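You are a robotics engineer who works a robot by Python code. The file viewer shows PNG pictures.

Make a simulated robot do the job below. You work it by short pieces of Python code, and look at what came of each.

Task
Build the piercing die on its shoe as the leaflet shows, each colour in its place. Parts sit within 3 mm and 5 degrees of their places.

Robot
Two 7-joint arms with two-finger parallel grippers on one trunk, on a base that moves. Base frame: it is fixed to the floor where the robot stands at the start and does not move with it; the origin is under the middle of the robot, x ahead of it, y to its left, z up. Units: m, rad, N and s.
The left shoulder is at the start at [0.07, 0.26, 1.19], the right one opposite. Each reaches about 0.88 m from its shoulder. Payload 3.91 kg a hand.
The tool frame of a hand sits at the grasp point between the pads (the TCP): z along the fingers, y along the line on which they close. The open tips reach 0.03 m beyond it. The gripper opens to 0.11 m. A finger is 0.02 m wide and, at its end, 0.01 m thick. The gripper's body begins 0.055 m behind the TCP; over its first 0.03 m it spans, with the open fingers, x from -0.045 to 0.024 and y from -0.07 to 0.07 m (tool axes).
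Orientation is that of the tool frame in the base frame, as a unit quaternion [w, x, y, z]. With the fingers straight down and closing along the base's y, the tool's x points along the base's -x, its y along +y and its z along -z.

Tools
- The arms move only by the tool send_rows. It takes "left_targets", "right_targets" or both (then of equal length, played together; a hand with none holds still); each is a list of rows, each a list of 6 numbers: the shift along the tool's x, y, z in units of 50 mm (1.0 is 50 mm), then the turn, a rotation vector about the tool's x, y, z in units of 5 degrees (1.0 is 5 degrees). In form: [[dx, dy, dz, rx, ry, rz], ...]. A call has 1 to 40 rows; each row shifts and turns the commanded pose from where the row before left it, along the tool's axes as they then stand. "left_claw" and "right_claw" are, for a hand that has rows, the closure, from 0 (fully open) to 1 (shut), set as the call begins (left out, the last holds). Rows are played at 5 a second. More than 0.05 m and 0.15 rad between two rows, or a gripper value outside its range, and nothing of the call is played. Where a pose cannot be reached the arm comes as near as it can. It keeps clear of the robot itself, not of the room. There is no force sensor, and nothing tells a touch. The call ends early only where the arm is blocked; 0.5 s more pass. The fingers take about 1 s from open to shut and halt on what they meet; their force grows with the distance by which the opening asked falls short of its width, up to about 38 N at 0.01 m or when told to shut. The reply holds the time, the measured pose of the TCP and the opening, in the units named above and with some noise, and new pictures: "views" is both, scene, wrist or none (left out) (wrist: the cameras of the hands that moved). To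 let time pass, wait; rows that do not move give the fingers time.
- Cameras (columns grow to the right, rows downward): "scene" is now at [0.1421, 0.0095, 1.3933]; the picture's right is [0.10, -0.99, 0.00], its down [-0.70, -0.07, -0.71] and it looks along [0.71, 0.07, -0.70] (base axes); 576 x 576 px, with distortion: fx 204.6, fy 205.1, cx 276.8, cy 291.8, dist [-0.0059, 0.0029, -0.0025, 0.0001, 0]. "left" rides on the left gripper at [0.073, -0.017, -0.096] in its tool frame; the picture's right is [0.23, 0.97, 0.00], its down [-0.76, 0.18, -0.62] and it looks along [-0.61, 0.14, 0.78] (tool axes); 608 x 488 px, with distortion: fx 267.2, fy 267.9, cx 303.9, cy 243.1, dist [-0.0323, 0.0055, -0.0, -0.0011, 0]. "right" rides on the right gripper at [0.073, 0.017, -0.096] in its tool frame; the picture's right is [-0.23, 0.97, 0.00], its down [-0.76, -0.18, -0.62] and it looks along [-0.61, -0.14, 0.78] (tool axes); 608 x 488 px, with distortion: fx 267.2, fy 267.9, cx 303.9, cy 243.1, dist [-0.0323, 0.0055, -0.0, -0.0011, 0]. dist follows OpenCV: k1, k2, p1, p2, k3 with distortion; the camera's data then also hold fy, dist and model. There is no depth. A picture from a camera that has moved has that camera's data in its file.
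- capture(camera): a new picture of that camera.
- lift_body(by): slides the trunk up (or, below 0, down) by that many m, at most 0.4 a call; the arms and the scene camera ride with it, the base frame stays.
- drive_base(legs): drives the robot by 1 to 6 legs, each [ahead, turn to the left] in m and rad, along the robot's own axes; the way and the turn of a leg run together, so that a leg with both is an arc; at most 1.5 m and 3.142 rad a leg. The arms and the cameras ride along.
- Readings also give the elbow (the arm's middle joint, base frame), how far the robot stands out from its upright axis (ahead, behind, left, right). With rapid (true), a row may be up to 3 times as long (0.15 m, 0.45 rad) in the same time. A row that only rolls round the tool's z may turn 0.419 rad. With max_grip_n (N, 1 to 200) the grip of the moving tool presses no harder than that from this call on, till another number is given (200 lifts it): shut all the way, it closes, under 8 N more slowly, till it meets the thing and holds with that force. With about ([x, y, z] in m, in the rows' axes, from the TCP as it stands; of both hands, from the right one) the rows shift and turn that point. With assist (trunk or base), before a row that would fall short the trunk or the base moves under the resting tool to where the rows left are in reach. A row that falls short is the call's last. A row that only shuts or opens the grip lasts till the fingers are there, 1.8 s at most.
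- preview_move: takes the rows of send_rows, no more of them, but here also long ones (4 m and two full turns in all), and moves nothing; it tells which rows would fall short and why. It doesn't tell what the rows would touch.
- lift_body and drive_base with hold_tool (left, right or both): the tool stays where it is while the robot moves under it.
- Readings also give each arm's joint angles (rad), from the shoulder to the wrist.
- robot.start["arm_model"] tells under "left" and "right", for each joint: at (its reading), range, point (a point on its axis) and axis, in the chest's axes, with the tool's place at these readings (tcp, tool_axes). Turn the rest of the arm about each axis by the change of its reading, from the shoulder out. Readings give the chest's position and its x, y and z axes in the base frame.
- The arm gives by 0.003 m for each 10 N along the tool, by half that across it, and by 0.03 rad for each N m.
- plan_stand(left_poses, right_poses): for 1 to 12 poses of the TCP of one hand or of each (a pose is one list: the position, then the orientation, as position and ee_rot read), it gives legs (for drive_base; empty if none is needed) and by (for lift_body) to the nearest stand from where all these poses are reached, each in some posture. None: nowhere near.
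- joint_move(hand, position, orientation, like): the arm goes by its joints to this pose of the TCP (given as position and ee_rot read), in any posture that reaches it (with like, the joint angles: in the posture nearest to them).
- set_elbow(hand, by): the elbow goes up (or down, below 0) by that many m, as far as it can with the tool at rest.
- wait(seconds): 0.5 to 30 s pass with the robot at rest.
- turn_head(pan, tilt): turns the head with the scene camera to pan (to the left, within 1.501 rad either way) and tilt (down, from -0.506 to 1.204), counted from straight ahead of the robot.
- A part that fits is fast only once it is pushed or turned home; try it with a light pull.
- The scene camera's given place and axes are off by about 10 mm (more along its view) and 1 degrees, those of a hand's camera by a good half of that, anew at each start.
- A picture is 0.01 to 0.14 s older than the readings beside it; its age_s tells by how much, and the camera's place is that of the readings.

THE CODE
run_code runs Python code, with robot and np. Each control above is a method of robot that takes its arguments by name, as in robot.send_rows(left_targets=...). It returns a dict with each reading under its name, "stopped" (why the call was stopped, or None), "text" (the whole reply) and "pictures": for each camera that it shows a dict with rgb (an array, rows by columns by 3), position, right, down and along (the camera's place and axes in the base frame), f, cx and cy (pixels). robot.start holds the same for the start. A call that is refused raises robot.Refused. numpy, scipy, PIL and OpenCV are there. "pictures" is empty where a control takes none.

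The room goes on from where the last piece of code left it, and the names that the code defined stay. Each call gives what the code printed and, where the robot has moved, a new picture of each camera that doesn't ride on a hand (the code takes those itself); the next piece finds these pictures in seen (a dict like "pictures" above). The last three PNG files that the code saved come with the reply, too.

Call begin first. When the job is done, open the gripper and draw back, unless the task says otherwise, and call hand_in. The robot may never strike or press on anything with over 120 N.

Request:
begin()

```text
The code runs in /workdir/runs/start0.
time: 0.0
left_position: [0.5875, 0.1865, 1.2054]
left_ee_rot: [0.0, 0.0, 1.0, 0.0]
left_finger_gap: 0.1099
left_joint angles: [2.328, 0.141, -2.224, 1.169, -1.459, 0.878, 2.391]
left_elbow: [0.3601, 0.2874, 1.4361]
right_position: [0.3568, -0.1499, 1.1588]
right_ee_rot: [0.001, 0.001, 1.0, 0.001]
right_finger_gap: 0.1099
right_joint angles: [2.327, 0.461, -1.59, 2.292, -1.321, 0.71, -2.794]
right_elbow: [0.3255, -0.4002, 1.4339]
trunk travel left (down, up): [-0.7, 0.24]
robot x, y, heading: [0.0026, 0.0011, -0.003]
stands out: [0.642, 0.284, 0.372, 0.462]
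chest position: [-0.0004, 0.0005, 1.1895]
chest axes: [[1.0, 0.0, -0.0002], [0.0, 1.0, 0.0], [0.0002, 0.0, 1.0]]
head pan, tilt: [0.103, 0.778]
at 0 s; pictures: scene
```

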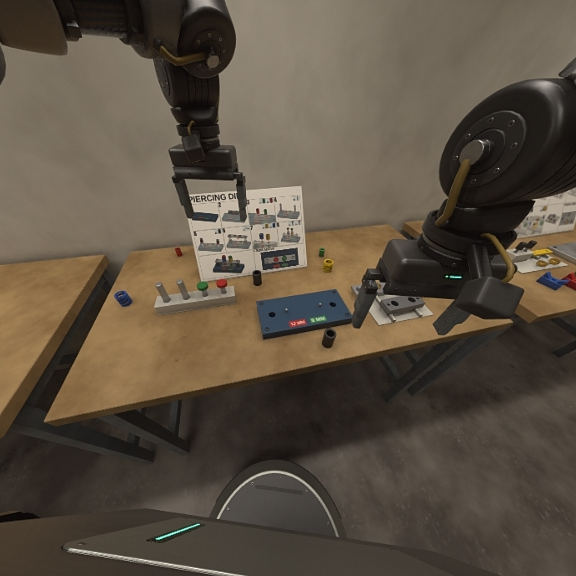

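```python
import numpy as np, cv2
from PIL import Image
print(robot.start.keys())
print(robot.start['arm_model'])
def save(p,name,s=1):
    im=Image.fromarray(p['rgb'])
    if s!=1: im=im.resize((int(im.width*s),int(im.height*s)),Image.LANCZOS)
    im.save(name)
for c in ['scene','left','right']:
    r=robot.capture(camera=c)
    p=r['pictures'][c]
    print(c,{k:v for k,v in p.items() if k!='rgb'})
    save(p,c+'.png',2)
print(r['text'])
```

```text
dict_keys(['stopped', 'text', 'time', 'left_position', 'left_ee_rot', 'left_finger_gap', 'left_joint angles', 'left_elbow', 'right_position', 'right_ee_rot', 'right_finger_gap', 'right_joint angles', 'right_elbow', 'trunk travel left (down, up)', 'robot x, y, heading', 'stands out', 'chest position', 'chest axes', 'head pan, tilt', 'pictures', 'arm_model'])
{'left': {'at': [2.32862, 0.14067, -2.22407, 1.17007, -1.45997, 0.8772, 2.39162], 'range': [[-1.15192, 2.96706], [-0.40143, 2.56563], [-2.56563, 2.56563], [0.03491, 2.51327], [-1.46608, 1.46608], [-2.00713, 2.00713], [-3.00197, 3.00197]], 'point': [[0.0698, 0.1878, 0.0001], [0.0698, 0.2602, 0.0001], [0.1514, 0.2761, 0.0773], [0.3574, 0.2889, 0.2463], [0.5435, 0.1471, 0.2538], [0.5872, 0.1877, 0.2043], [0.5872, 0.1877, 0.1493]], 'axis': [[0.0, -1.0, 0.0], [-0.6874, 0.0, 0.7263], [-0.7191, -0.1403, -0.6806], [0.484, 0.6017, -0.6354], [-0.4675, -0.4359, -0.769], [-0.6816, 0.7317, -0.0004], [-0.0003, 0.0002, 1.0]], 'slides': [False, False, False, False, False, False, False], 'tcp': [0.5872, 0.1877, 0.0143], 'tool_axes': [[-1.0, 0.0, -0.0003], [0.0, 1.0, -0.0002], [0.0003, -0.0002, -1.0]]}, 'right': {'at': [2.32583, 0.46112, -1.5893, 2.29092, -1.32121, 0.71035, -2.79497], 'range': [[-1.15192, 2.96706], [-0.40143, 2.56563], [-2.56563, 2.56563], [0.03491, 2.51327], [-1.46608, 1.46608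], [-2.00713, 2.00713], [-3.00197, 3.00197]], 'point': [[0.0698, -0.1878, 0.0001], [0.0698, -0.2601, 0.0001], [0.1438, -0.3106, 0.0698], [0.327, -0.4007, 0.2414], [0.308, -0.1684, 0.2185], [0.3556, -0.1512, 0.1599], [0.3557, -0.1511, 0.1049]], 'axis': [[0.0, -1.0, 0.0], [0.6854, 0.0, -0.7282], [0.6522, -0.4449, 0.6138], [-0.6793, 0.0166, 0.7337], [0.7122, 0.2562, 0.6536], [-0.3394, 0.9406, 0.0012], [0.0015, 0.0018, -1.0]], 'slides': [False, False, False, False, False, False, False], 'tcp': [0.3559, -0.1508, -0.0301], 'tool_axes': [[-1.0, 0.0003, -0.0015], [0.0003, 1.0, 0.0018], [0.0015, 0.0018, -1.0]]}}
scene {'position': array([0.1421, 0.0095, 1.3933]), 'right': array([ 0.1026, -0.9947,  0.    ]), 'down': array([-0.6992, -0.0721, -0.7113]), 'along': array([ 0.7075,  0.073 , -0.7029]), 'f': 204.6, 'cx': 276.8, 'cy': 291.8, 'fy': 205.1, 'dist': array([-0.0059,  0.0029, -0.0025,  0.0001,  0.    ]), 'model': 'radial', 'age_s': 0.015}
left {'position': array([0.5145, 0.1702, 1.299 ]), 'right': array([-0.2267,  0.9739, -0.    ]), 'down': array([0.7613, 0.1772, 0.6237]), 'along': array([ 0.6075,  0.1414, -0.7816]), 'f': 267.2, 'cx': 303.9, 'cy': 243.1, 'fy': 267.9, 'dist': array([-0.0323,  0.0055, -0.    , -0.0011,  0.    ]), 'model': 'radial', 'age_s': 0.043}
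right {'position': array([ 0.2833, -0.1339,  1.2553]), 'right': array([0.2272, 0.9739, 0.0024]), 'down': array([ 0.761 , -0.1791,  0.6235]), 'along': array([ 0.6076, -0.1399, -0.7817]), 'f': 267.2, 'cx': 303.9, 'cy': 243.1, 'fy': 267.9, 'dist': array([-0.0323,  0.0055, -0.    , -0.0011,  0.    ]), 'model': 'radial', 'age_s': 0.021}
taken
at 0 s; pictures: scene.png, left.png, right.png
```

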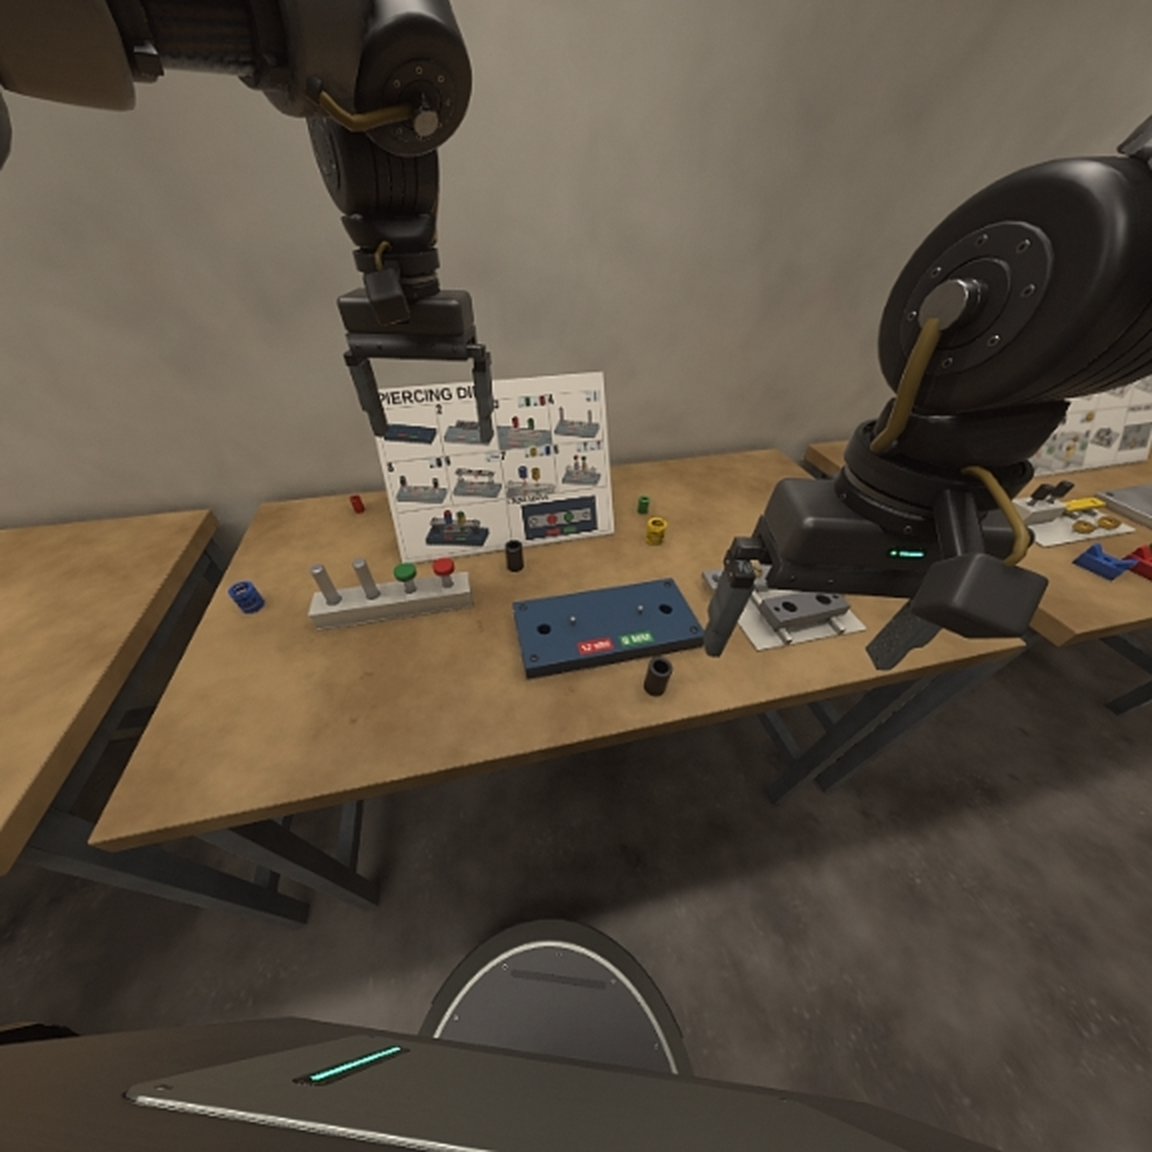

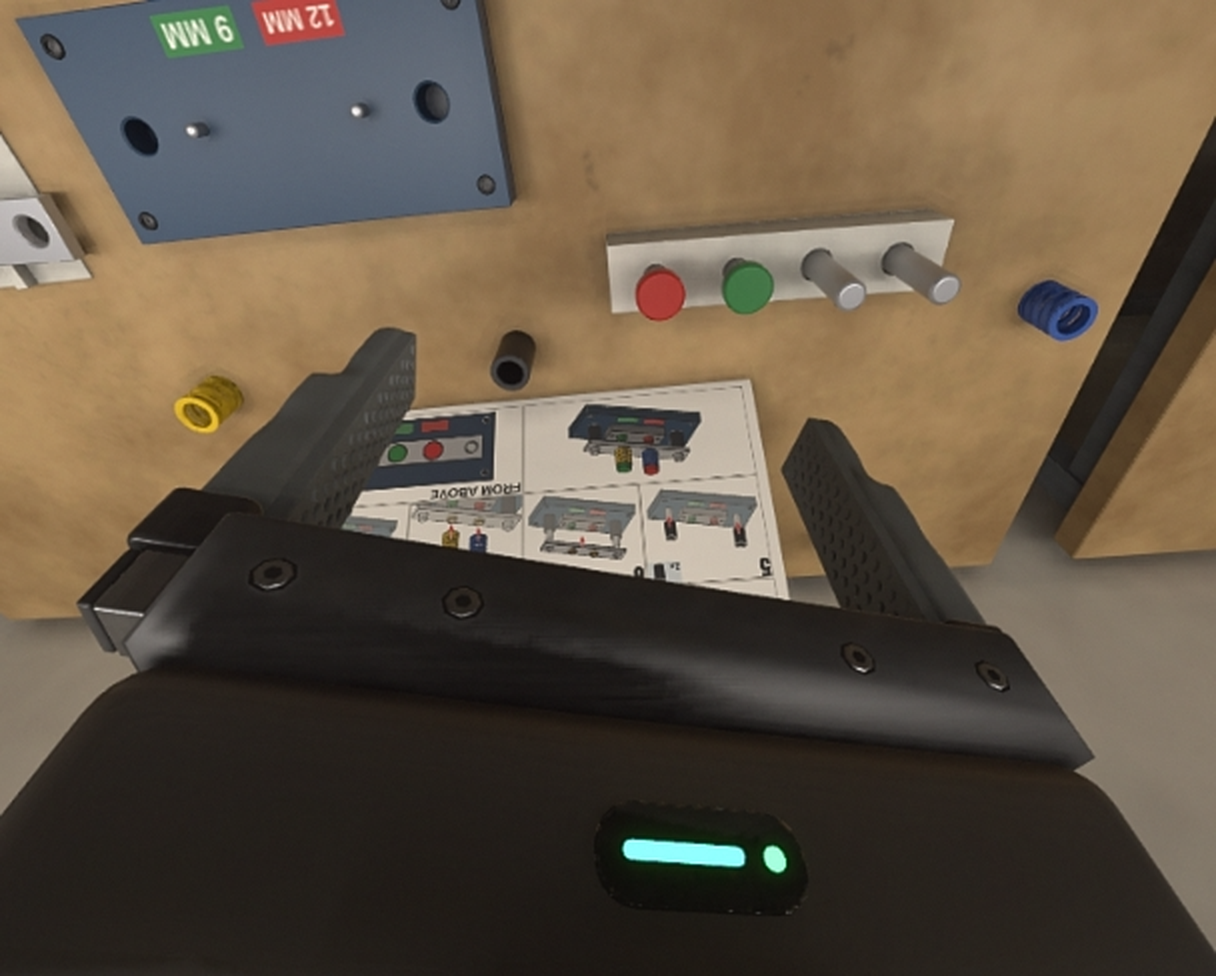

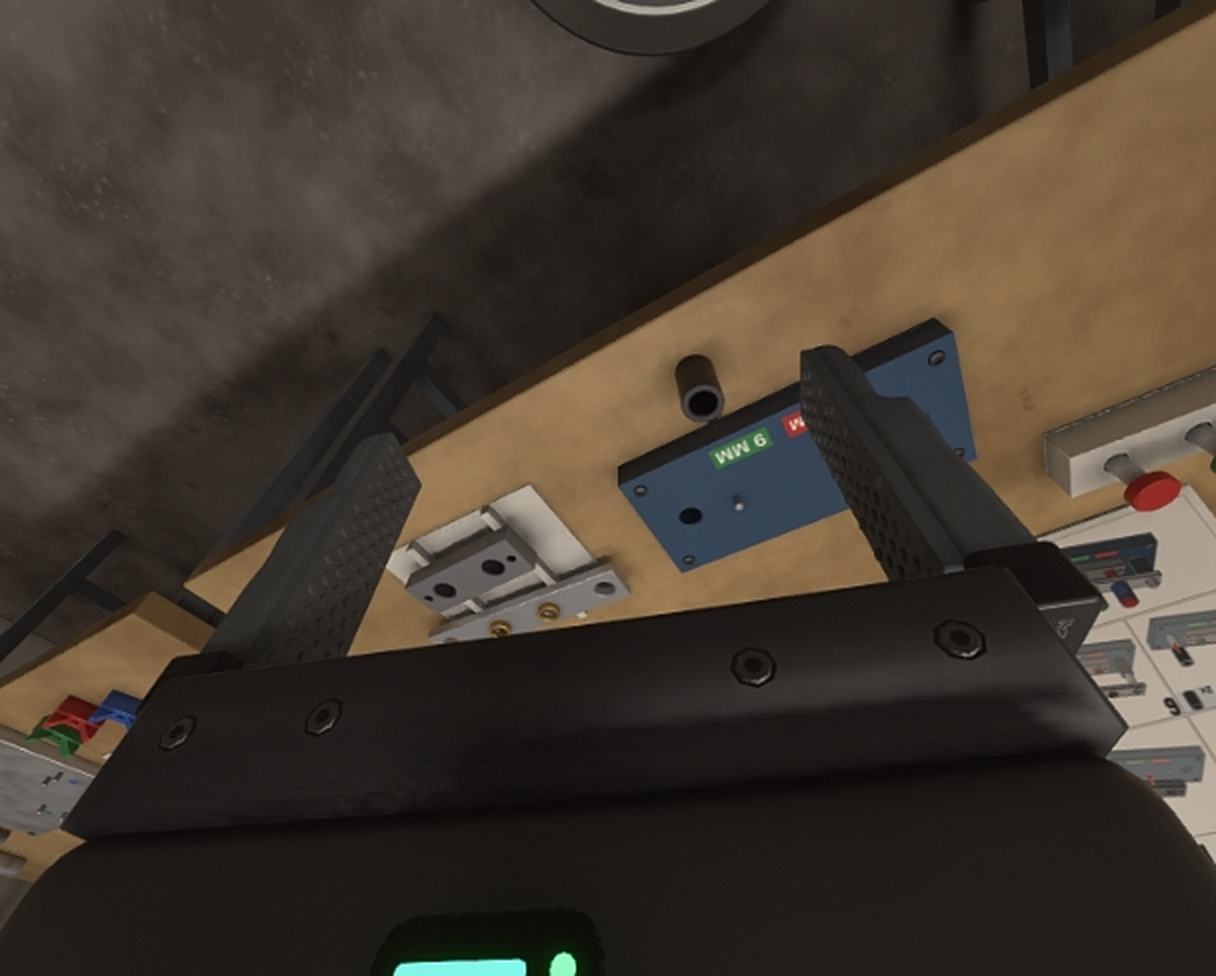

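```python
from scipy.spatial.transform import Rotation as Rot
import pickle, time
def undist(p,uv):
    uv=np.asarray(uv,float).reshape(-1,1,2)
    K=np.array([[p['f'],0,p['cx']],[0,p['fy'],p['cy']],[0,0,1]])
    return cv2.undistortPointsIter(uv,K,np.array(p['dist']),None,None,(3,50,1e-10)).reshape(-1,2)
def camR(p):
    R=np.stack([p['right'],p['down'],p['along']],1)
    U,_,Vt=np.linalg.svd(R); return U@Vt
def ray(p,uv):
    n=undist(p,uv)[0]; d=camR(p)@np.array([n[0],n[1],1]); return np.array(p['position']),d/np.linalg.norm(d)
def proj(p,X):
    X=np.asarray(X,float).reshape(-1,3)
    c=(X-p['position'])@camR(p)
    K=np.array([[p['f'],0,p['cx']],[0,p['fy'],p['cy']],[0,0,1]])
    return cv2.projectPoints(c,np.zeros(3),np.zeros(3),K,np.array(p['dist']))[0].reshape(-1,2)
def onz(p,uv,z):
    o,d=ray(p,uv); return o+d*(z-o[2])/d[2]
def tri(obs):
    A=np.zeros((3,3));b=np.zeros(3)
    for p,uv in obs:
        o,d=ray(p,uv);M=np.eye(3)-np.outer(d,d);A+=M;b+=M@o
    X=np.linalg.solve(A,b)
    return X,[np.round(proj(p,X)[0]-uv,1) for p,uv in obs]
np.set_printoptions(precision=4,suppress=True,linewidth=150)
S0=robot.capture(camera='scene')['pictures']['scene'];L0=robot.capture(camera='left')['pictures']['left'];R0=robot.capture(camera='right')['pictures']['right']
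h=lambda a,b:np.array([a,b])/2
print('hole R',tri([(S0,h(665,608)),(L0,h(140,135)),(R0,h(690,516))]))
print('hole L',tri([(S0,h(543,628)),(L0,h(432,101))]))
print('red punch',tri([(S0,h(443,566)),(L0,h(660,295)),(R0,h(1153,492))]))
print('leaflet bl',tri([(S0,h(402,562)),(L0,h(750,380))]))
print('blue spring',tri([(S0,h(240,590)),(L0,h(1070,316))]))
print('yellow spring',tri([(S0,h(657,523)),(L0,h(198,411))]))
print('black',tri([(S0,h(660,667)),(R0,h(702,402))]))
print('black2',tri([(S0,h(514,545)),(L0,h(511,371))]))
```

```text
hole R (array([ 0.6209, -0.1309,  0.8807]), [array([ 0.3, -0.3]), array([-2.1,  2. ]), array([ 1.1, -2.7])])
hole L (array([0.5557, 0.067 , 0.8826]), [array([ 0.7, -0.4]), array([ 1.9, -0.6])])
red punch (array([0.6303, 0.2366, 0.9349]), [array([ 2.7, -0.7]), array([1.9, 2.5]), array([ 4.2, -4.2])])
leaflet bl (array([0.6999, 0.3522, 0.8687]), [array([ 2.2, -0.1]), array([ 4.7, -0.3])])
blue spring (array([0.5801, 0.5909, 0.8802]), [array([4.2, 1.3]), array([9. , 1.7])])
yellow spring (array([ 0.8254, -0.1261,  0.9019]), [array([-0.5,  0.6]), array([-1.5,  1. ])])
black (array([ 0.4998, -0.1098,  0.8872]), [array([-0.3, -1.3]), array([-1.1, -2.3])])
black2 (array([0.7165, 0.1406, 0.9157]), [array([ 0.3, -0.2]), array([ 0.8, -0.3])])
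at 0 s; pictures: none, as the robot has not moved
```

```python
def q2R(q): return Rot.from_quat([q[1],q[2],q[3],q[0]]).as_matrix()
def R2q(R):
    q=Rot.from_matrix(R).as_quat(); return [q[3],q[0],q[1],q[2]]
RD=np.diag([-1.,1,-1])
def ori(yaw=0,pitch=0,roll=0):
    # yaw about base z (deg), pitch: fingers lean forward (deg)
    return Rot.from_euler('z',yaw,degrees=True).as_matrix()@Rot.from_euler('y',-pitch,degrees=True).as_matrix()@Rot.from_euler('x',roll,degrees=True).as_matrix()@RD
last={'r':robot.start}
cmd={}
def meas(h,r=None):
    r=r or last['r']; return np.array(r[h+'_position']),q2R(r[h+'_ee_rot'])
for hh in ['left','right']: cmd[hh]=meas(hh)
def mkrows(p0,R0,p1,R1,step=0.03,astep=0.1,nmin=1):
    rv=Rot.from_matrix(R0.T@R1).as_rotvec()
    n=int(max(nmin,np.ceil(np.linalg.norm(p1-p0)/step),np.ceil(np.linalg.norm(rv)/astep)))
    rows=[];R=R0.copy()
    dR=Rot.from_rotvec(rv/n).as_matrix()
    for i in range(n):
        d=R.T@(p1-p0)/n
        rows.append([float(x) for x in list(d/0.05)+list(rv/n/np.radians(5))]);R=R@dR
    return rows
def stat(h):
    r=last['r'];p,R=meas(h)
    e=Rot.from_matrix(R@cmd[h][1].T).as_rotvec()
    print(f"[{h}] t={r['time']} p={p} err_mm={np.round((p-cmd[h][0])*1000,1)} rot_err_deg={np.round(np.degrees(e),2)} gap={r[h+'_finger_gap']} stopped={r['stopped']}")
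def go(h,p=None,R=None,claw=None,step=0.03,astep=0.1,nmin=1,quiet=False,hold=0,**kw):
    p0,R0=cmd[h]
    p=p0 if p is None else np.array(p,float); R=R0 if R is None else R
    rows=mkrows(p0,R0,p,R,step,astep,nmin)+[[0.]*6]*hold
    for i in range(0,len(rows),40):
        a={h+'_targets':rows[i:i+40]}
        if claw is not None: a[h+'_claw']=claw
        r=robot.send_rows(**a,**kw); last['r']=r
        if r['stopped']:
            print('STOPPED',r['text']); cmd[h]=(p,R); stat(h); cmd[h]=meas(h); return False
    cmd[h]=(p,R)
    if not quiet: stat(h)
    return True
def prev(h,p,R):
    p0,R0=cmd[h]
    r=robot.preview_move(**{h+'_targets':mkrows(p0,R0,np.array(p,float),R,0.045,0.14)})
    print(r['text']); return r
pics=[]
def cap(c,name=None,s=2,rot=False):
    r=robot.capture(camera=c); p=r['pictures'][c]; p['cam']=c
    if c!='scene':
        p['tp'],p['tR']=meas(c); p['cp'],p['cR']=cmd[c]
    pics.append(p); p['id']=len(pics)-1
    if name:
        im=Image.fromarray(p['rgb']).resize((int(p['rgb'].shape[1]*s),int(p['rgb'].shape[0]*s)),Image.LANCZOS)
        if rot: im=im.rotate(180)
        im.save(name)
    return p
for n,uv in [('br',(614,534)),('bl',(402,562))]: print(n,onz(S0,h(*uv),0.862))
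for n,uv in [('table fl',(95,845)),('table fr',(1022,642)),('bl',(260,503)),('br',(775,450))]: print(n,onz(S0,h(*uv),0.86))
prev('left',[0.60,0.13,1.10],ori(18,45))
```

```text
br [ 0.8371 -0.0465  0.862 ]
bl [0.7057 0.3651 0.862 ]
table fl [0.2069 0.5363 0.86  ]
table fr [ 0.62   -0.7041  0.86  ]
bl [0.8707 0.7679 0.86  ]
br [ 1.261  -0.4898  0.86  ]
left hand would fall short: row 4, 5, 6, 7 (row 4: joint 5, 7 at its end (1 is at the shoulder); short by 0.008 m and 0.052 rad; another posture of the arm reaches the last pose; with assist the robot looks for a place from which the rows are in reach)
at 0 s; pictures: scene
```

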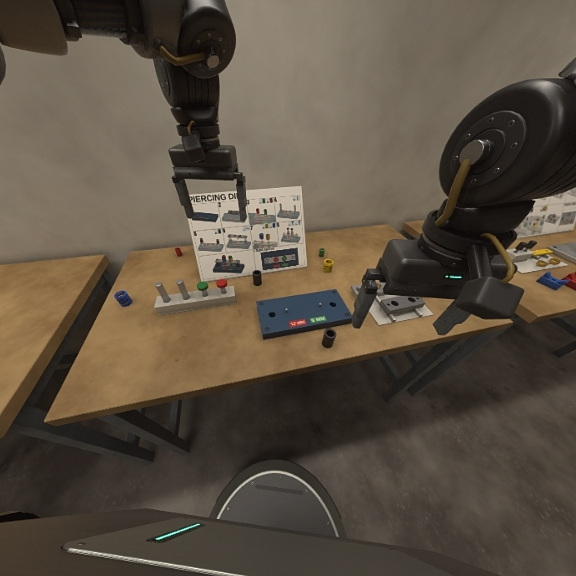

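```python
from scipy.optimize import least_squares
AM=robot.start['arm_model']
def fk(h,q,allp=False):
    m=AM[h];R=np.eye(3);t=np.zeros(3);P=[]
    for i in range(7):
        a=np.array(m['axis'][i]);a=a/np.linalg.norm(a);pt=np.array(m['point'][i])
        P.append(R@pt+t)
        Ri=Rot.from_rotvec(a*(q[i]-m['at'][i])).as_matrix()
        t=t+R@(pt-Ri@pt);R=R@Ri
    p=R@np.array(m['tcp'])+t;RR=R@np.array(m['tool_axes']).T
    return (p,RR,np.array(P)) if allp else (p,RR)
def chest(r=None):
    r=r or last['r']; return np.array(r['chest position']),np.array(r['chest axes']).T
def ik(h,p,R,q0,ch=None,w=0.002):
    c,C=ch or chest();pl=C.T@(np.array(p)-c);Rl=C.T@R
    rg=np.array(AM[h]['range'])
    def f(q):
        a,b=fk(h,q);return np.r_[(a-pl),0.2*Rot.from_matrix(b@Rl.T).as_rotvec(),w*(q-q0)]
    s=least_squares(f,np.clip(q0,rg[:,0]+.03,rg[:,1]-.03),bounds=(rg[:,0]+.02,rg[:,1]-.02),max_nfev=60)
    return s.x,np.linalg.norm(s.fun[:6])
def iks(h,p,R,n=12,ch=None):
    rg=np.array(AM[h]['range']);out=[];rs=np.random.RandomState(0)
    c,C=ch or chest()
    for i in range(n):
        q,e=ik(h,p,R,rs.uniform(rg[:,0],rg[:,1])*0.7,ch,w=0.0005)
        if e<0.002:
            mar=np.minimum(q-rg[:,0],rg[:,1]-q).min()
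            out.append((mar,q,C@fk(h,q,True)[2][3]+c))
    out.sort(key=lambda x:-x[0]);return out
for h_ in ['left','right']:
    P=fk(h_,AM[h_]['at'],True)[2];print(np.linalg.norm(P[3]-P[1]),np.linalg.norm(P[5]-P[3]))
for nm,p,R in [('look',[0.60,0.13,1.10],ori(18,45)),('shoe',[0.58,0,0.92],ori(18,0)),('shoe90',[0.58,0,0.92],ori(18-90,0))]:
    print(nm)
    for o in iks('left',p,R): print(round(o[0],2),o[1].round(2),o[2].round(2))
```

```text
0.37967339912087594 0.25458491707090586
0.37966549751063766 0.2640273849433047
look
0.02 [ 2.13  0.14 -1.97  1.86 -1.45 -0.27 -2.71] [0.4  0.28 1.38]
shoe
0.02 [ 1.85 -0.16 -2.2   1.2  -1.01  0.49 -2.98] [0.43 0.18 1.27]
shoe90
0.06 [ 1.67 -0.11 -1.81  1.06 -1.4   0.2   1.48] [0.44 0.19 1.22]
0.02 [ 1.64 -0.11 -1.75  1.03 -1.45  0.16  1.46] [0.44 0.19 1.21]
0.02 [ 1.64 -0.11 -1.75  1.03 -1.45  0.16  1.46] [0.44 0.19 1.21]
at 0 s; pictures: none, as the robot has not moved
```

```python
def _rot(a,t):
    K=np.array([[0,-a[2],a[1]],[a[2],0,-a[0]],[-a[1],a[0],0]]);return np.eye(3)+np.sin(t)*K+(1-np.cos(t))*K@K
AMn={h_:dict(ax=np.array([np.array(a)/np.linalg.norm(a) for a in AM[h_]['axis']]),pt=np.array(AM[h_]['point']),at=np.array(AM[h_]['at']),tcp=np.array(AM[h_]['tcp']),ta=np.array(AM[h_]['tool_axes']).T,rg=np.array(AM[h_]['range'])) for h_ in AM}
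def fkj(h,q):
    m=AMn[h];R=np.eye(3);t=np.zeros(3);P=np.zeros((7,3));A=np.zeros((7,3))
    for i in range(7):
        P[i]=R@m['pt'][i]+t;A[i]=R@m['ax'][i]
        Ri=_rot(m['ax'][i],q[i]-m['at'][i]);t=t+R@(m['pt'][i]-Ri@m['pt'][i]);R=R@Ri
    p=R@m['tcp']+t
    return p,R@m['ta'],P,np.vstack([np.cross(A,p-P).T,0.2*A.T])
def ik(h,p,R,q0,ch=None,it=60,cen=0.1):
    c,C=ch or chest();pl=C.T@(np.array(p)-c);Rl=C.T@R;rg=AMn[h]['rg'];q=np.array(q0,float)
    mid=rg.mean(1);hw=(rg[:,1]-rg[:,0])/2
    for k in range(it):
        a,b,P,J=fkj(h,q);e=np.r_[pl-a,0.2*cv2.Rodrigues(Rl@b.T)[0].ravel()]
        Jp=J.T@np.linalg.inv(J@J.T+3e-4*np.eye(6))
        dq=Jp@e
        if k<it-10: dq+=(np.eye(7)-Jp@J)@(-cen*5*((q-mid)/hw)**5/hw)
        n=np.abs(dq).max()
        if n>0.4:dq*=0.4/n
        q=np.clip(q+dq,rg[:,0],rg[:,1])
    return q,np.linalg.norm(e)
def iks(h,p,R,n=15,ch=None):
    rg=AMn[h]['rg'];out=[];rs=np.random.RandomState(0)
    c,C=ch or chest()
    for i in range(n):
        q,e=ik(h,p,R,rs.uniform(rg[:,0],rg[:,1])*0.8,ch)
        if e<0.002 and not any(np.abs(q-o[1]).max()<0.3 for o in out):
            mar=np.minimum(q-rg[:,0],rg[:,1]-q).min()
            out.append((mar,q,C@fkj(h,q)[2][3]+c))
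    out.sort(key=lambda x:-x[0]);return out
t0=time.time()
for nm,p,R in [('look',[0.60,0.13,1.10],ori(18,45)),('look180',[0.60,0.13,1.10],ori(18,45)@_rot([0,0,1],np.pi)),('shoe',[0.58,0,0.92],ori(18,0)),('shoe90',[0.58,0,0.92],ori(18-90,0)),('near',[0.45,0.1,0.92],ori(0,0)),('near',[0.45,0.3,0.92],ori(0,0))]:
    print(nm)
    for o in iks('left',p,R): print(round(o[0],2),o[1].round(2),o[2].round(2))
print(time.time()-t0)
print(fkj('left',np.zeros(7))[:3])
```

```text
look
0.3 [ 2.3   0.04 -2.23  1.9  -1.17 -0.18 -2.65] [0.37 0.25 1.43]
look180
0.27 [ 2.28  0.05 -2.2   1.89 -1.2  -0.19  0.48] [0.37 0.26 1.42]
shoe
0.09 [ 1.89 -0.18 -2.29  1.23 -0.9   0.53 -2.91] [0.43 0.17 1.28]
shoe90
0.26 [ 1.8  -0.14 -2.1   1.17 -1.13  0.42  1.65] [0.43 0.18 1.26]
near
0.04 [ 1.93  0.18 -2.11  1.99 -1.    0.14 -2.96] [0.43 0.3  1.31]
near
0.12 [ 1.91  0.74 -2.11  2.11 -1.18  0.06  2.88] [0.35 0.5  1.27]
2.473116874694824
(array([ 0.0698,  0.2603, -0.8778]), array([[-1.    , -0.0001,  0.    ],
       [-0.0001,  1.    ,  0.0001],
       [-0.    ,  0.0001, -1.    ]]), array([[ 0.0698,  0.1878,  0.0001],
       [ 0.0698,  0.2602,  0.0001],
       [ 0.0698,  0.2602, -0.1134],
       [ 0.1008,  0.2602, -0.3783],
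       [ 0.0699,  0.2602, -0.6103],
       [ 0.0698,  0.2603, -0.6878],
       [ 0.0698,  0.2603, -0.7428]]))
at 0 s; pictures: none, as the robot has not moved
```

```python
for zc in [1.3,1.42]:
  ch=(np.array([0,0,zc]),np.eye(3))
  print('== chest',zc)
  for nm,p,R in [('look',[0.60,0.15,1.10],ori(18,45)),('shoe',[0.50,0,0.92],ori(0,0)),('shoeHi',[0.50,0,1.06],ori(0,0)),('shoe90',[0.5,0,0.92],ori(-90,0)),('near',[0.45,0.3,0.88],ori(0,0)),('far',[0.7,0.3,0.88],ori(0,0))]:
    print(nm)
    for o in iks('left',p,R,ch=ch): print('   ',round(o[0],2),o[1].round(2),o[2].round(2))
```

```text
== chest 1.3
look
    0.28 [ 2.05  0.05 -2.29  1.92 -1.19 -0.44 -2.57] [0.42 0.26 1.46]
    0.03 [ 0.75  0.2  -0.69  1.97 -0.07 -1.98  0.98] [0.34 0.31 1.04]
    0.02 [ 0.86  0.3  -0.94  1.97  0.32 -1.99  0.84] [0.36 0.35 1.07]
shoe
shoeHi
    0.02 [ 2.   -0.09 -2.17  1.63 -0.91  0.39 -2.99] [0.42 0.2  1.44]
shoe90
    0.33 [ 1.57 -0.07 -2.03  1.43 -1.12  0.06  1.51] [0.45 0.21 1.29]
near
    0.32 [ 1.43  0.74 -1.94  1.87 -1.15 -0.24  2.67] [0.36 0.49 1.25]
    0.0 [ 1.65 -0.4   2.36  1.9   0.82 -0.15 -2.98] [0.43 0.13 1.31]
far
    0.49 [ 0.98  0.11  0.04  0.55 -0.48 -1.52  0.37] [0.4  0.3  1.12]
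    0.43 [ 0.93  0.05  0.04  0.65  0.   -1.58 -0.06] [0.39 0.28 1.1 ]
    0.42 [ 0.96  0.01  0.02  0.59  0.36 -1.55 -0.39] [0.4  0.27 1.11]
== chest 1.42
look
    0.3 [ 0.69  0.35 -0.99  1.84  0.1  -1.7   1.14] [0.32 0.36 1.15]
    0.3 [ 0.62  0.27 -0.74  1.83 -0.45 -1.71  1.44] [0.3  0.34 1.13]
    0.29 [ 0.79  0.37 -1.22  1.83  0.56 -1.72  0.88] [0.34 0.37 1.17]
    0.26 [ 1.73  0.05 -2.3   1.76 -1.21 -0.68 -2.61] [0.45 0.26 1.46]
shoe
    0.21 [ 1.15 -0.07 -1.71  1.03 -1.26 -0.31  2.65] [0.41 0.2  1.26]
    0.17 [ 0.39 -0.23 -0.48  1.28 -0.06 -1.73  0.59] [0.23 0.16 1.09]
    0.17 [ 0.43 -0.23 -0.67  1.22  0.66 -1.73  0.05] [0.24 0.15 1.1 ]
    0.15 [ 0.41 -0.25 -0.35  1.24 -0.51 -1.73  0.93] [0.24 0.16 1.1 ]
shoeHi
shoe90
    0.31 [ 1.23 -0.09 -1.9   1.07 -1.15 -0.17  1.19] [0.42 0.2  1.28]
    0.18 [ 0.39 -0.22 -0.52  1.28  0.08 -1.73 -1.08] [0.23 0.16 1.09]
    0.18 [ 0.41 -0.23 -0.62  1.25  0.45 -1.73 -1.36] [0.24 0.16 1.1 ]
    0.15 [ 0.41 -0.25 -0.35  1.24 -0.52 -1.73 -0.64] [0.24 0.16 1.1 ]
    0.13 [ 0.47 -0.27 -0.72  1.13  1.   -1.72 -1.82] [0.25 0.14 1.11]
near
    0.39 [ 1.03  0.68 -1.69  1.54 -1.08 -0.4   2.35] [0.34 0.48 1.25]
    0.26 [ 0.11  0.03  0.04  1.63  0.16 -1.74 -0.21] [0.14 0.27 1.05]
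    0.26 [ 0.12 -0.03  0.21  1.63 -0.29 -1.75  0.07] [0.15 0.26 1.05]
    0.25 [ 0.13  0.09 -0.13  1.6   0.61 -1.76 -0.49] [0.15 0.29 1.05]
far
at 0 s; pictures: none, as the robot has not moved
```

```python
RZ=_rot([0,0,1],np.pi)
go('left',[0.55,0.19,1.21],ori(-80))
go('left',None,ori(-162))
print(last['r']['left_joint angles'])
prev('left',[0.62,0.14,1.09],ori(18,70)@RZ)
```

```text
[left] t=3.4 p=[0.5501 0.1909 1.2089] err_mm=[ 0.1  0.9 -1.1] rot_err_deg=[ 0.16  0.01 -0.18] gap=0.1099 stopped=None
[left] t=6.9 p=[0.5495 0.1903 1.2076] err_mm=[-0.5  0.3 -2.4] rot_err_deg=[-0.02  0.11 -0.05] gap=0.1099 stopped=None
[2.491, 0.194, -2.354, 1.473, -1.15, 0.941, -0.145]
every row is in reach
at 7 s; pictures: scene
```

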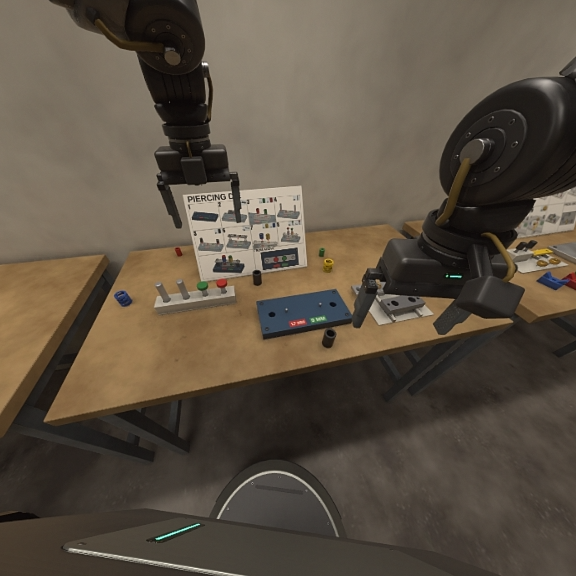

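```python
go('left',[0.62,0.14,1.07],ori(18,72)@RZ)
print(last['r']['left_joint angles'],last['r']['chest position'])
A=cap('left','a.png',2.5)
```

```text
[left] t=10.1 p=[0.6204 0.1417 1.0674] err_mm=[ 0.4  1.7 -2.6] rot_err_deg=[-0.12  0.03 -0.02] gap=0.1099 stopped=None
[2.159, -0.248, -2.501, 1.96, -1.395, -0.632, 1.033] [-0.0004, -0.0009, 1.1899]
at 10 s; pictures: scene, a.png
```

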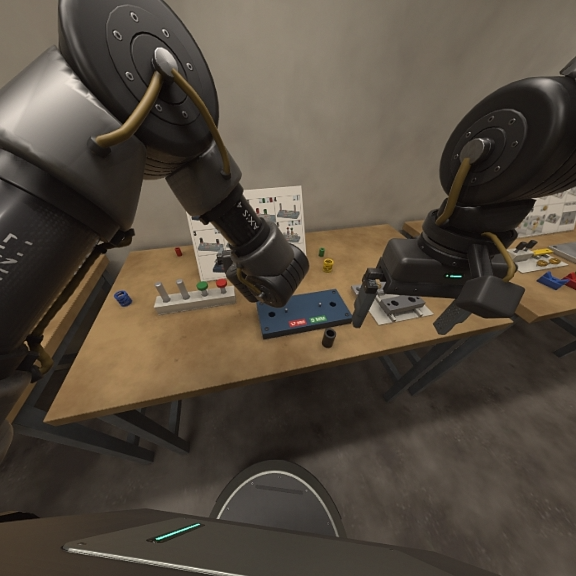

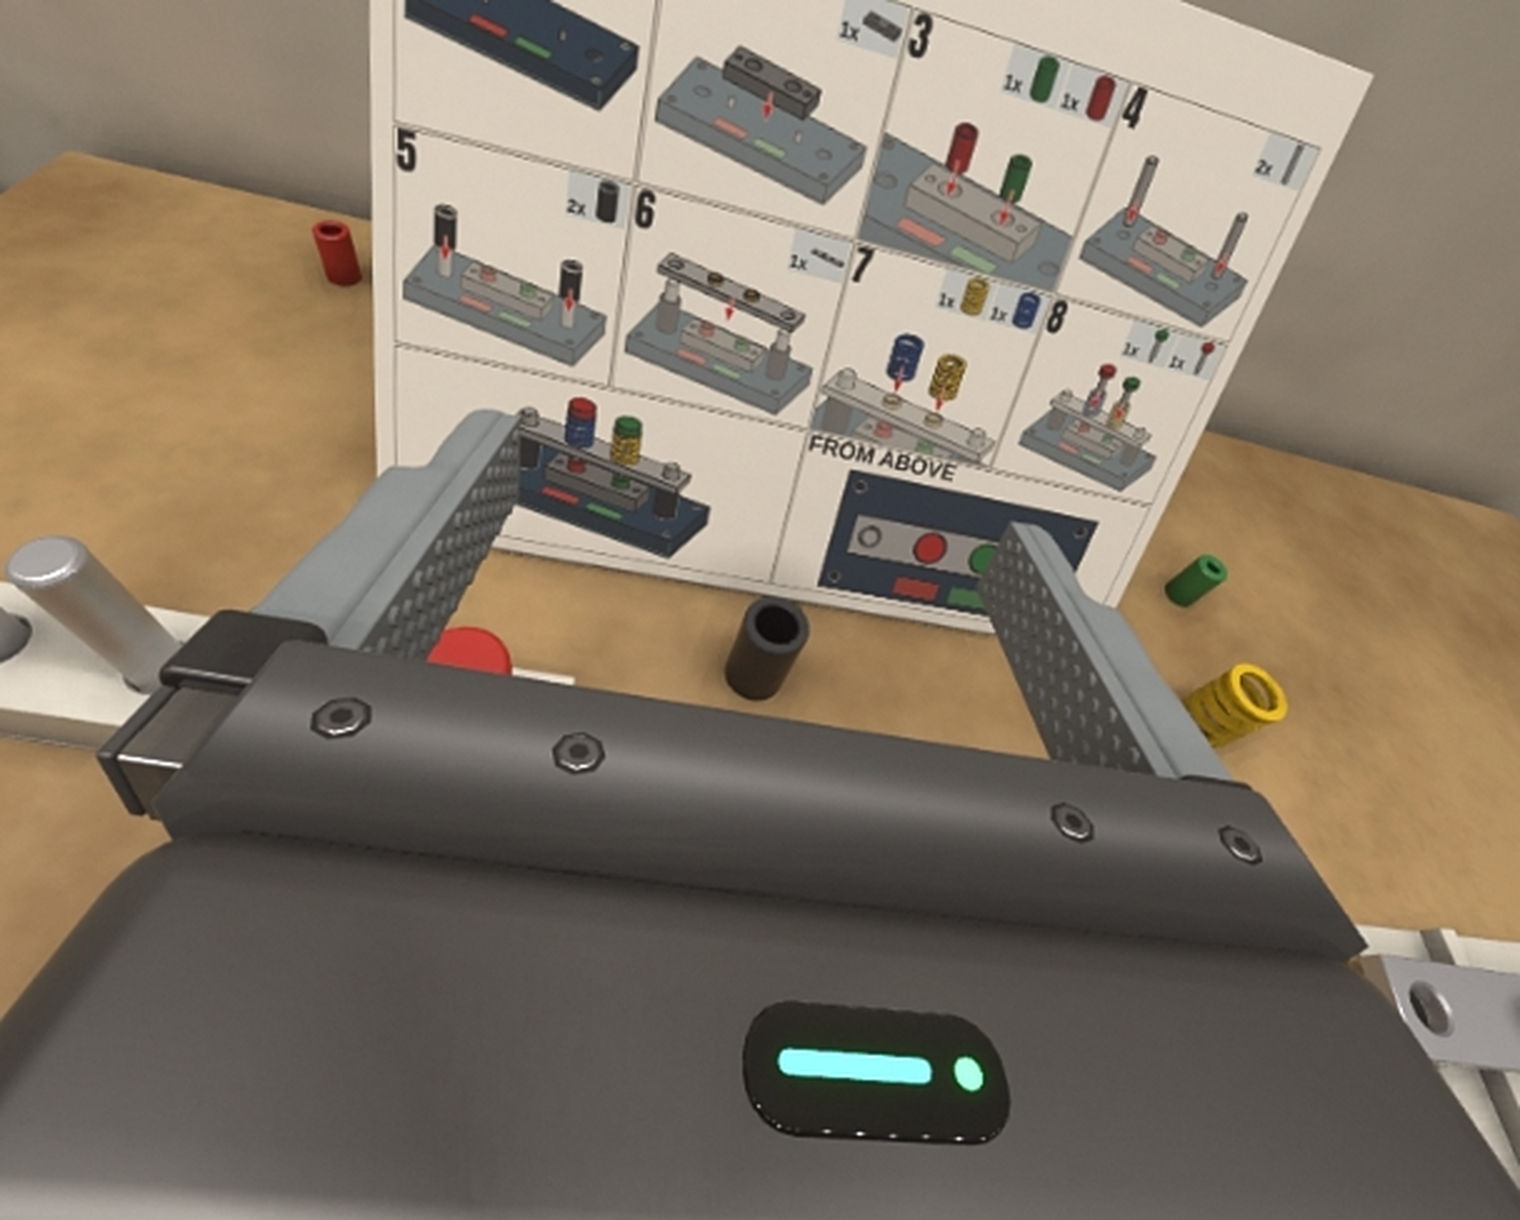

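```python
print('top right',tri([(S0,h(603,372)),(A,np.array([1372,75])/2.5)]))
print('red btn top',tri([(S0,h(355,498)),(A,np.array([331,230])/2.5)]))
print('green btn top',tri([(S0,h(644,498)),(A,np.array([1212,568])/2.5)]))
print('black top',tri([(S0,h(514,545)),(A,np.array([778,622])/2.5),(L0,h(511,371))]))
prev('left',[0.70,0.19,1.09],ori(18,78)@RZ)
```

```text
top right (array([ 1.0058, -0.0012,  1.1191]), [array([0.6, 1.3]), array([ 1. , -5.6])])
red btn top (array([0.9164, 0.5594, 0.8526]), [array([0.5, 1.1]), array([-0.9, -3.2])])
green btn top (array([ 0.9318, -0.1089,  0.8897]), [array([-0.2,  0.7]), array([ 1.4, -1.4])])
black top (array([0.7185, 0.1398, 0.9156]), [array([ 0.6, -0.5]), array([-2.6,  1.7]), array([0.2, 0.7])])
every row is in reach
at 10 s; pictures: scene
```

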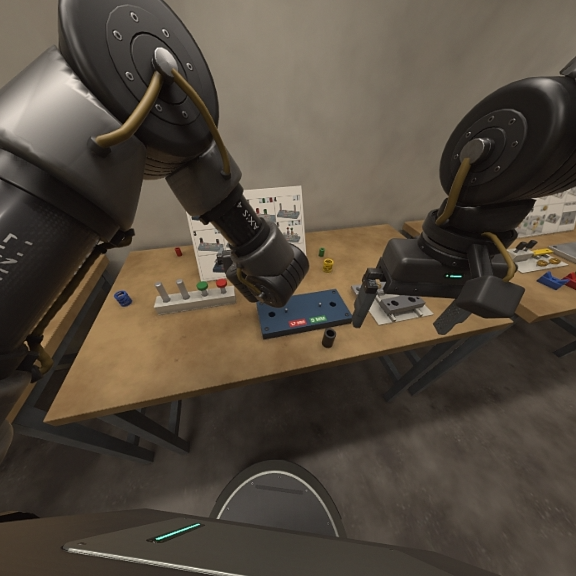

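```python
go('left',[0.765,0.235,1.085],ori(18,72)@RZ)
B=cap('left','a.png',2.5)
go('left',[0.745,0.24,1.03],ori(18,66)@RZ)
C_=cap('left','b.png',2.5)
```

```text
[left] t=12.4 p=[0.7641 0.2361 1.0811] err_mm=[-0.9  1.1 -3.9] rot_err_deg=[-0.12  0.03 -0.02] gap=0.1099 stopped=None
[left] t=13.8 p=[0.7452 0.2409 1.0284] err_mm=[ 0.2  0.9 -1.6] rot_err_deg=[-0.   -0.03 -0.03] gap=0.1099 stopped=None
at 14 s; pictures: scene, a.png, b.png
```

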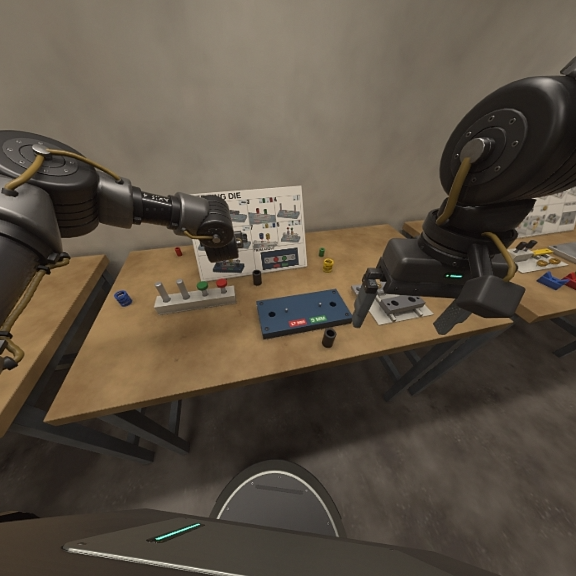

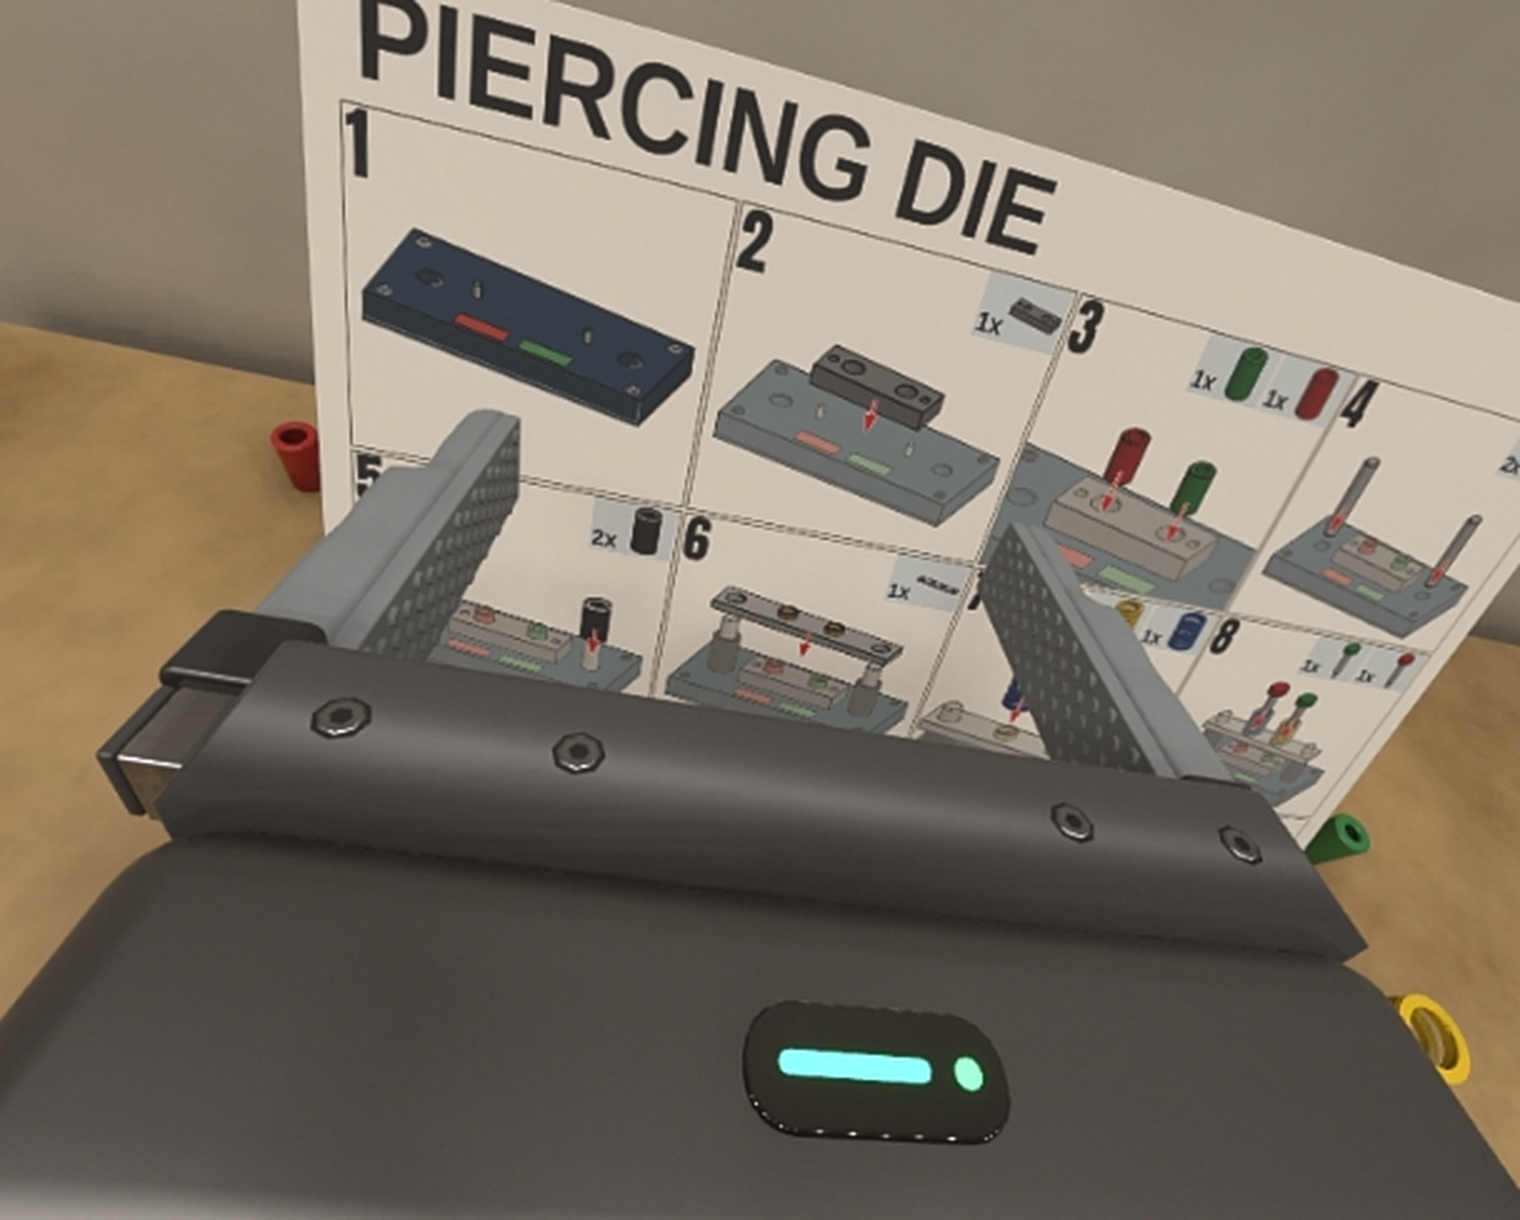

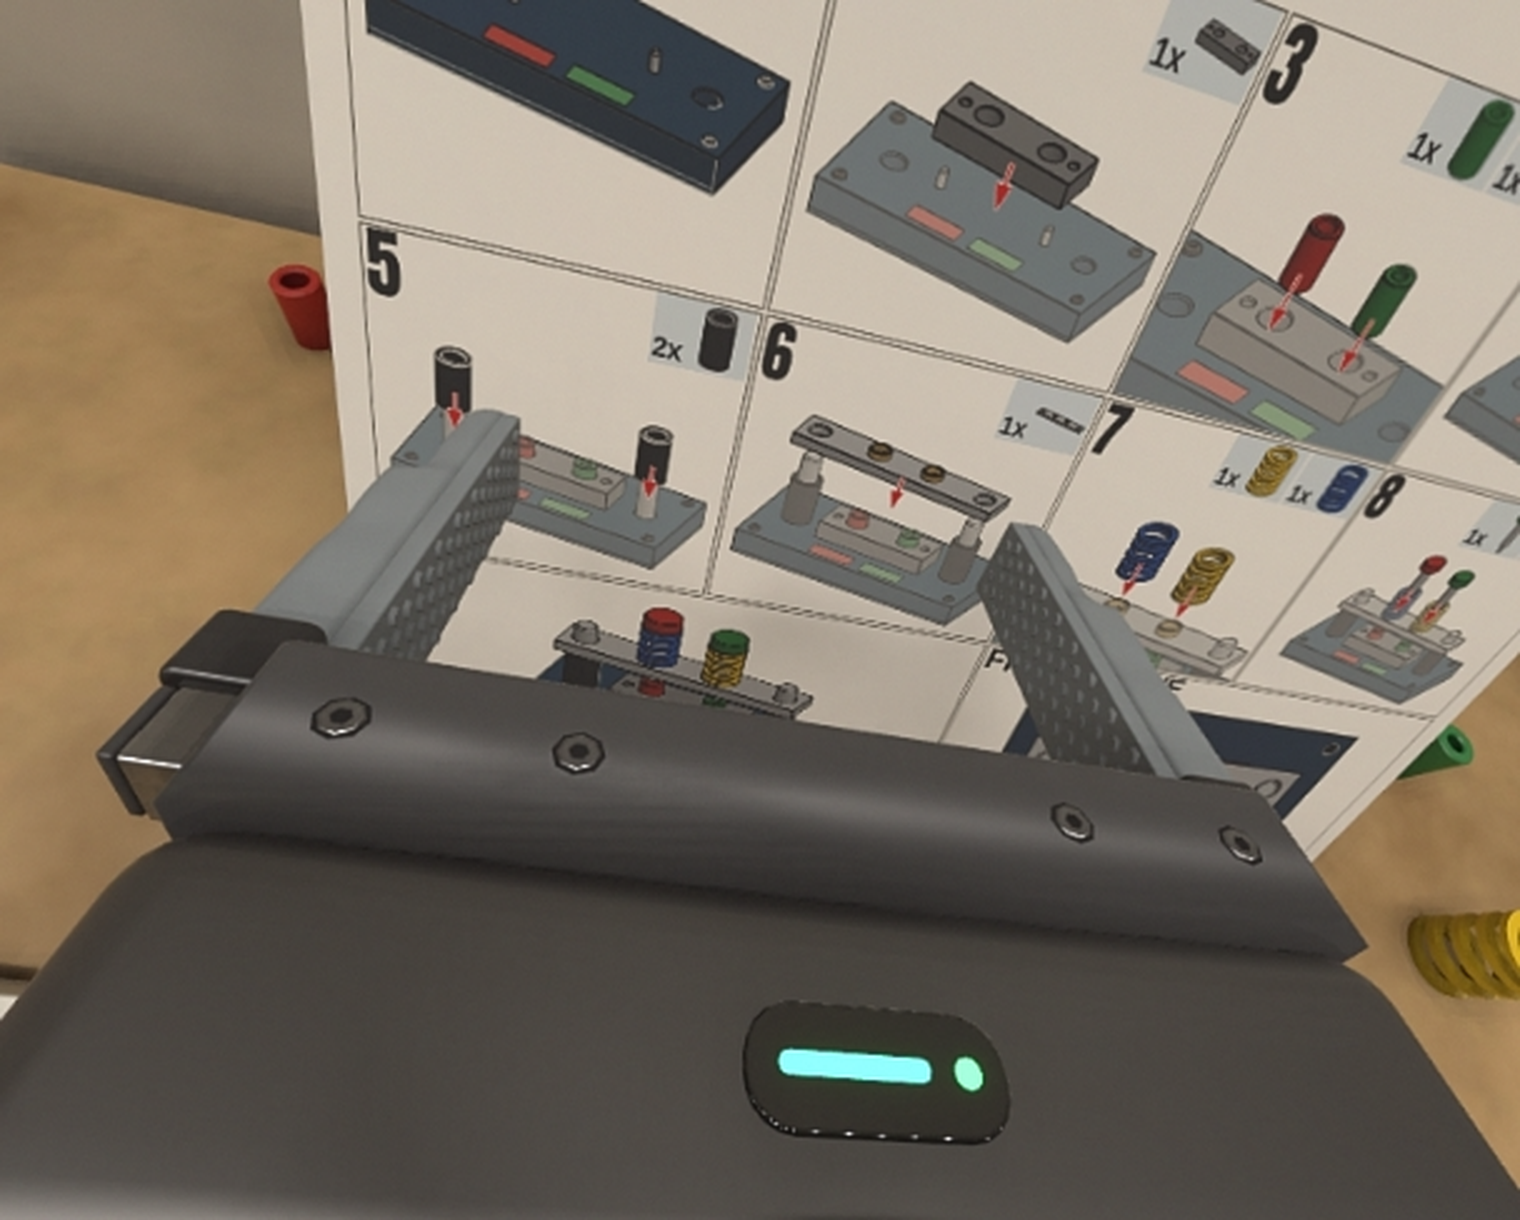

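```python
go('left',[0.62,0.2,1.15],ori(18,55)@RZ)
go('left',[0.50,0.25,1.15],ori(18,0)@RZ)
print(last['r']['left_joint angles'])
r=prev('left',[0.45,0.25,1.15],ori(25,-30)@RZ)
if 'every' in r['text']:
    go('left',[0.45,0.25,1.15],ori(25,-30)@RZ)
D=cap('left','a.png',2)
```

```text
[left] t=16.2 p=[0.6196 0.2001 1.1508] err_mm=[-0.4  0.1  0.8] rot_err_deg=[ 0.17  0.03 -0.13] gap=0.1099 stopped=None
[left] t=19.4 p=[0.4988 0.2517 1.1472] err_mm=[-1.2  1.7 -2.8] rot_err_deg=[ 0.28 -0.3  -0.05] gap=0.1099 stopped=None
[2.423, 0.49, -2.182, 1.831, -1.243, 0.661, -0.038]
every row is in reach
[left] t=21.2 p=[0.4503 0.2529 1.1464] err_mm=[ 0.3  2.9 -3.6] rot_err_deg=[0.13 0.21 0.2 ] gap=0.1099 stopped=None
at 21 s; pictures: scene, a.png
```

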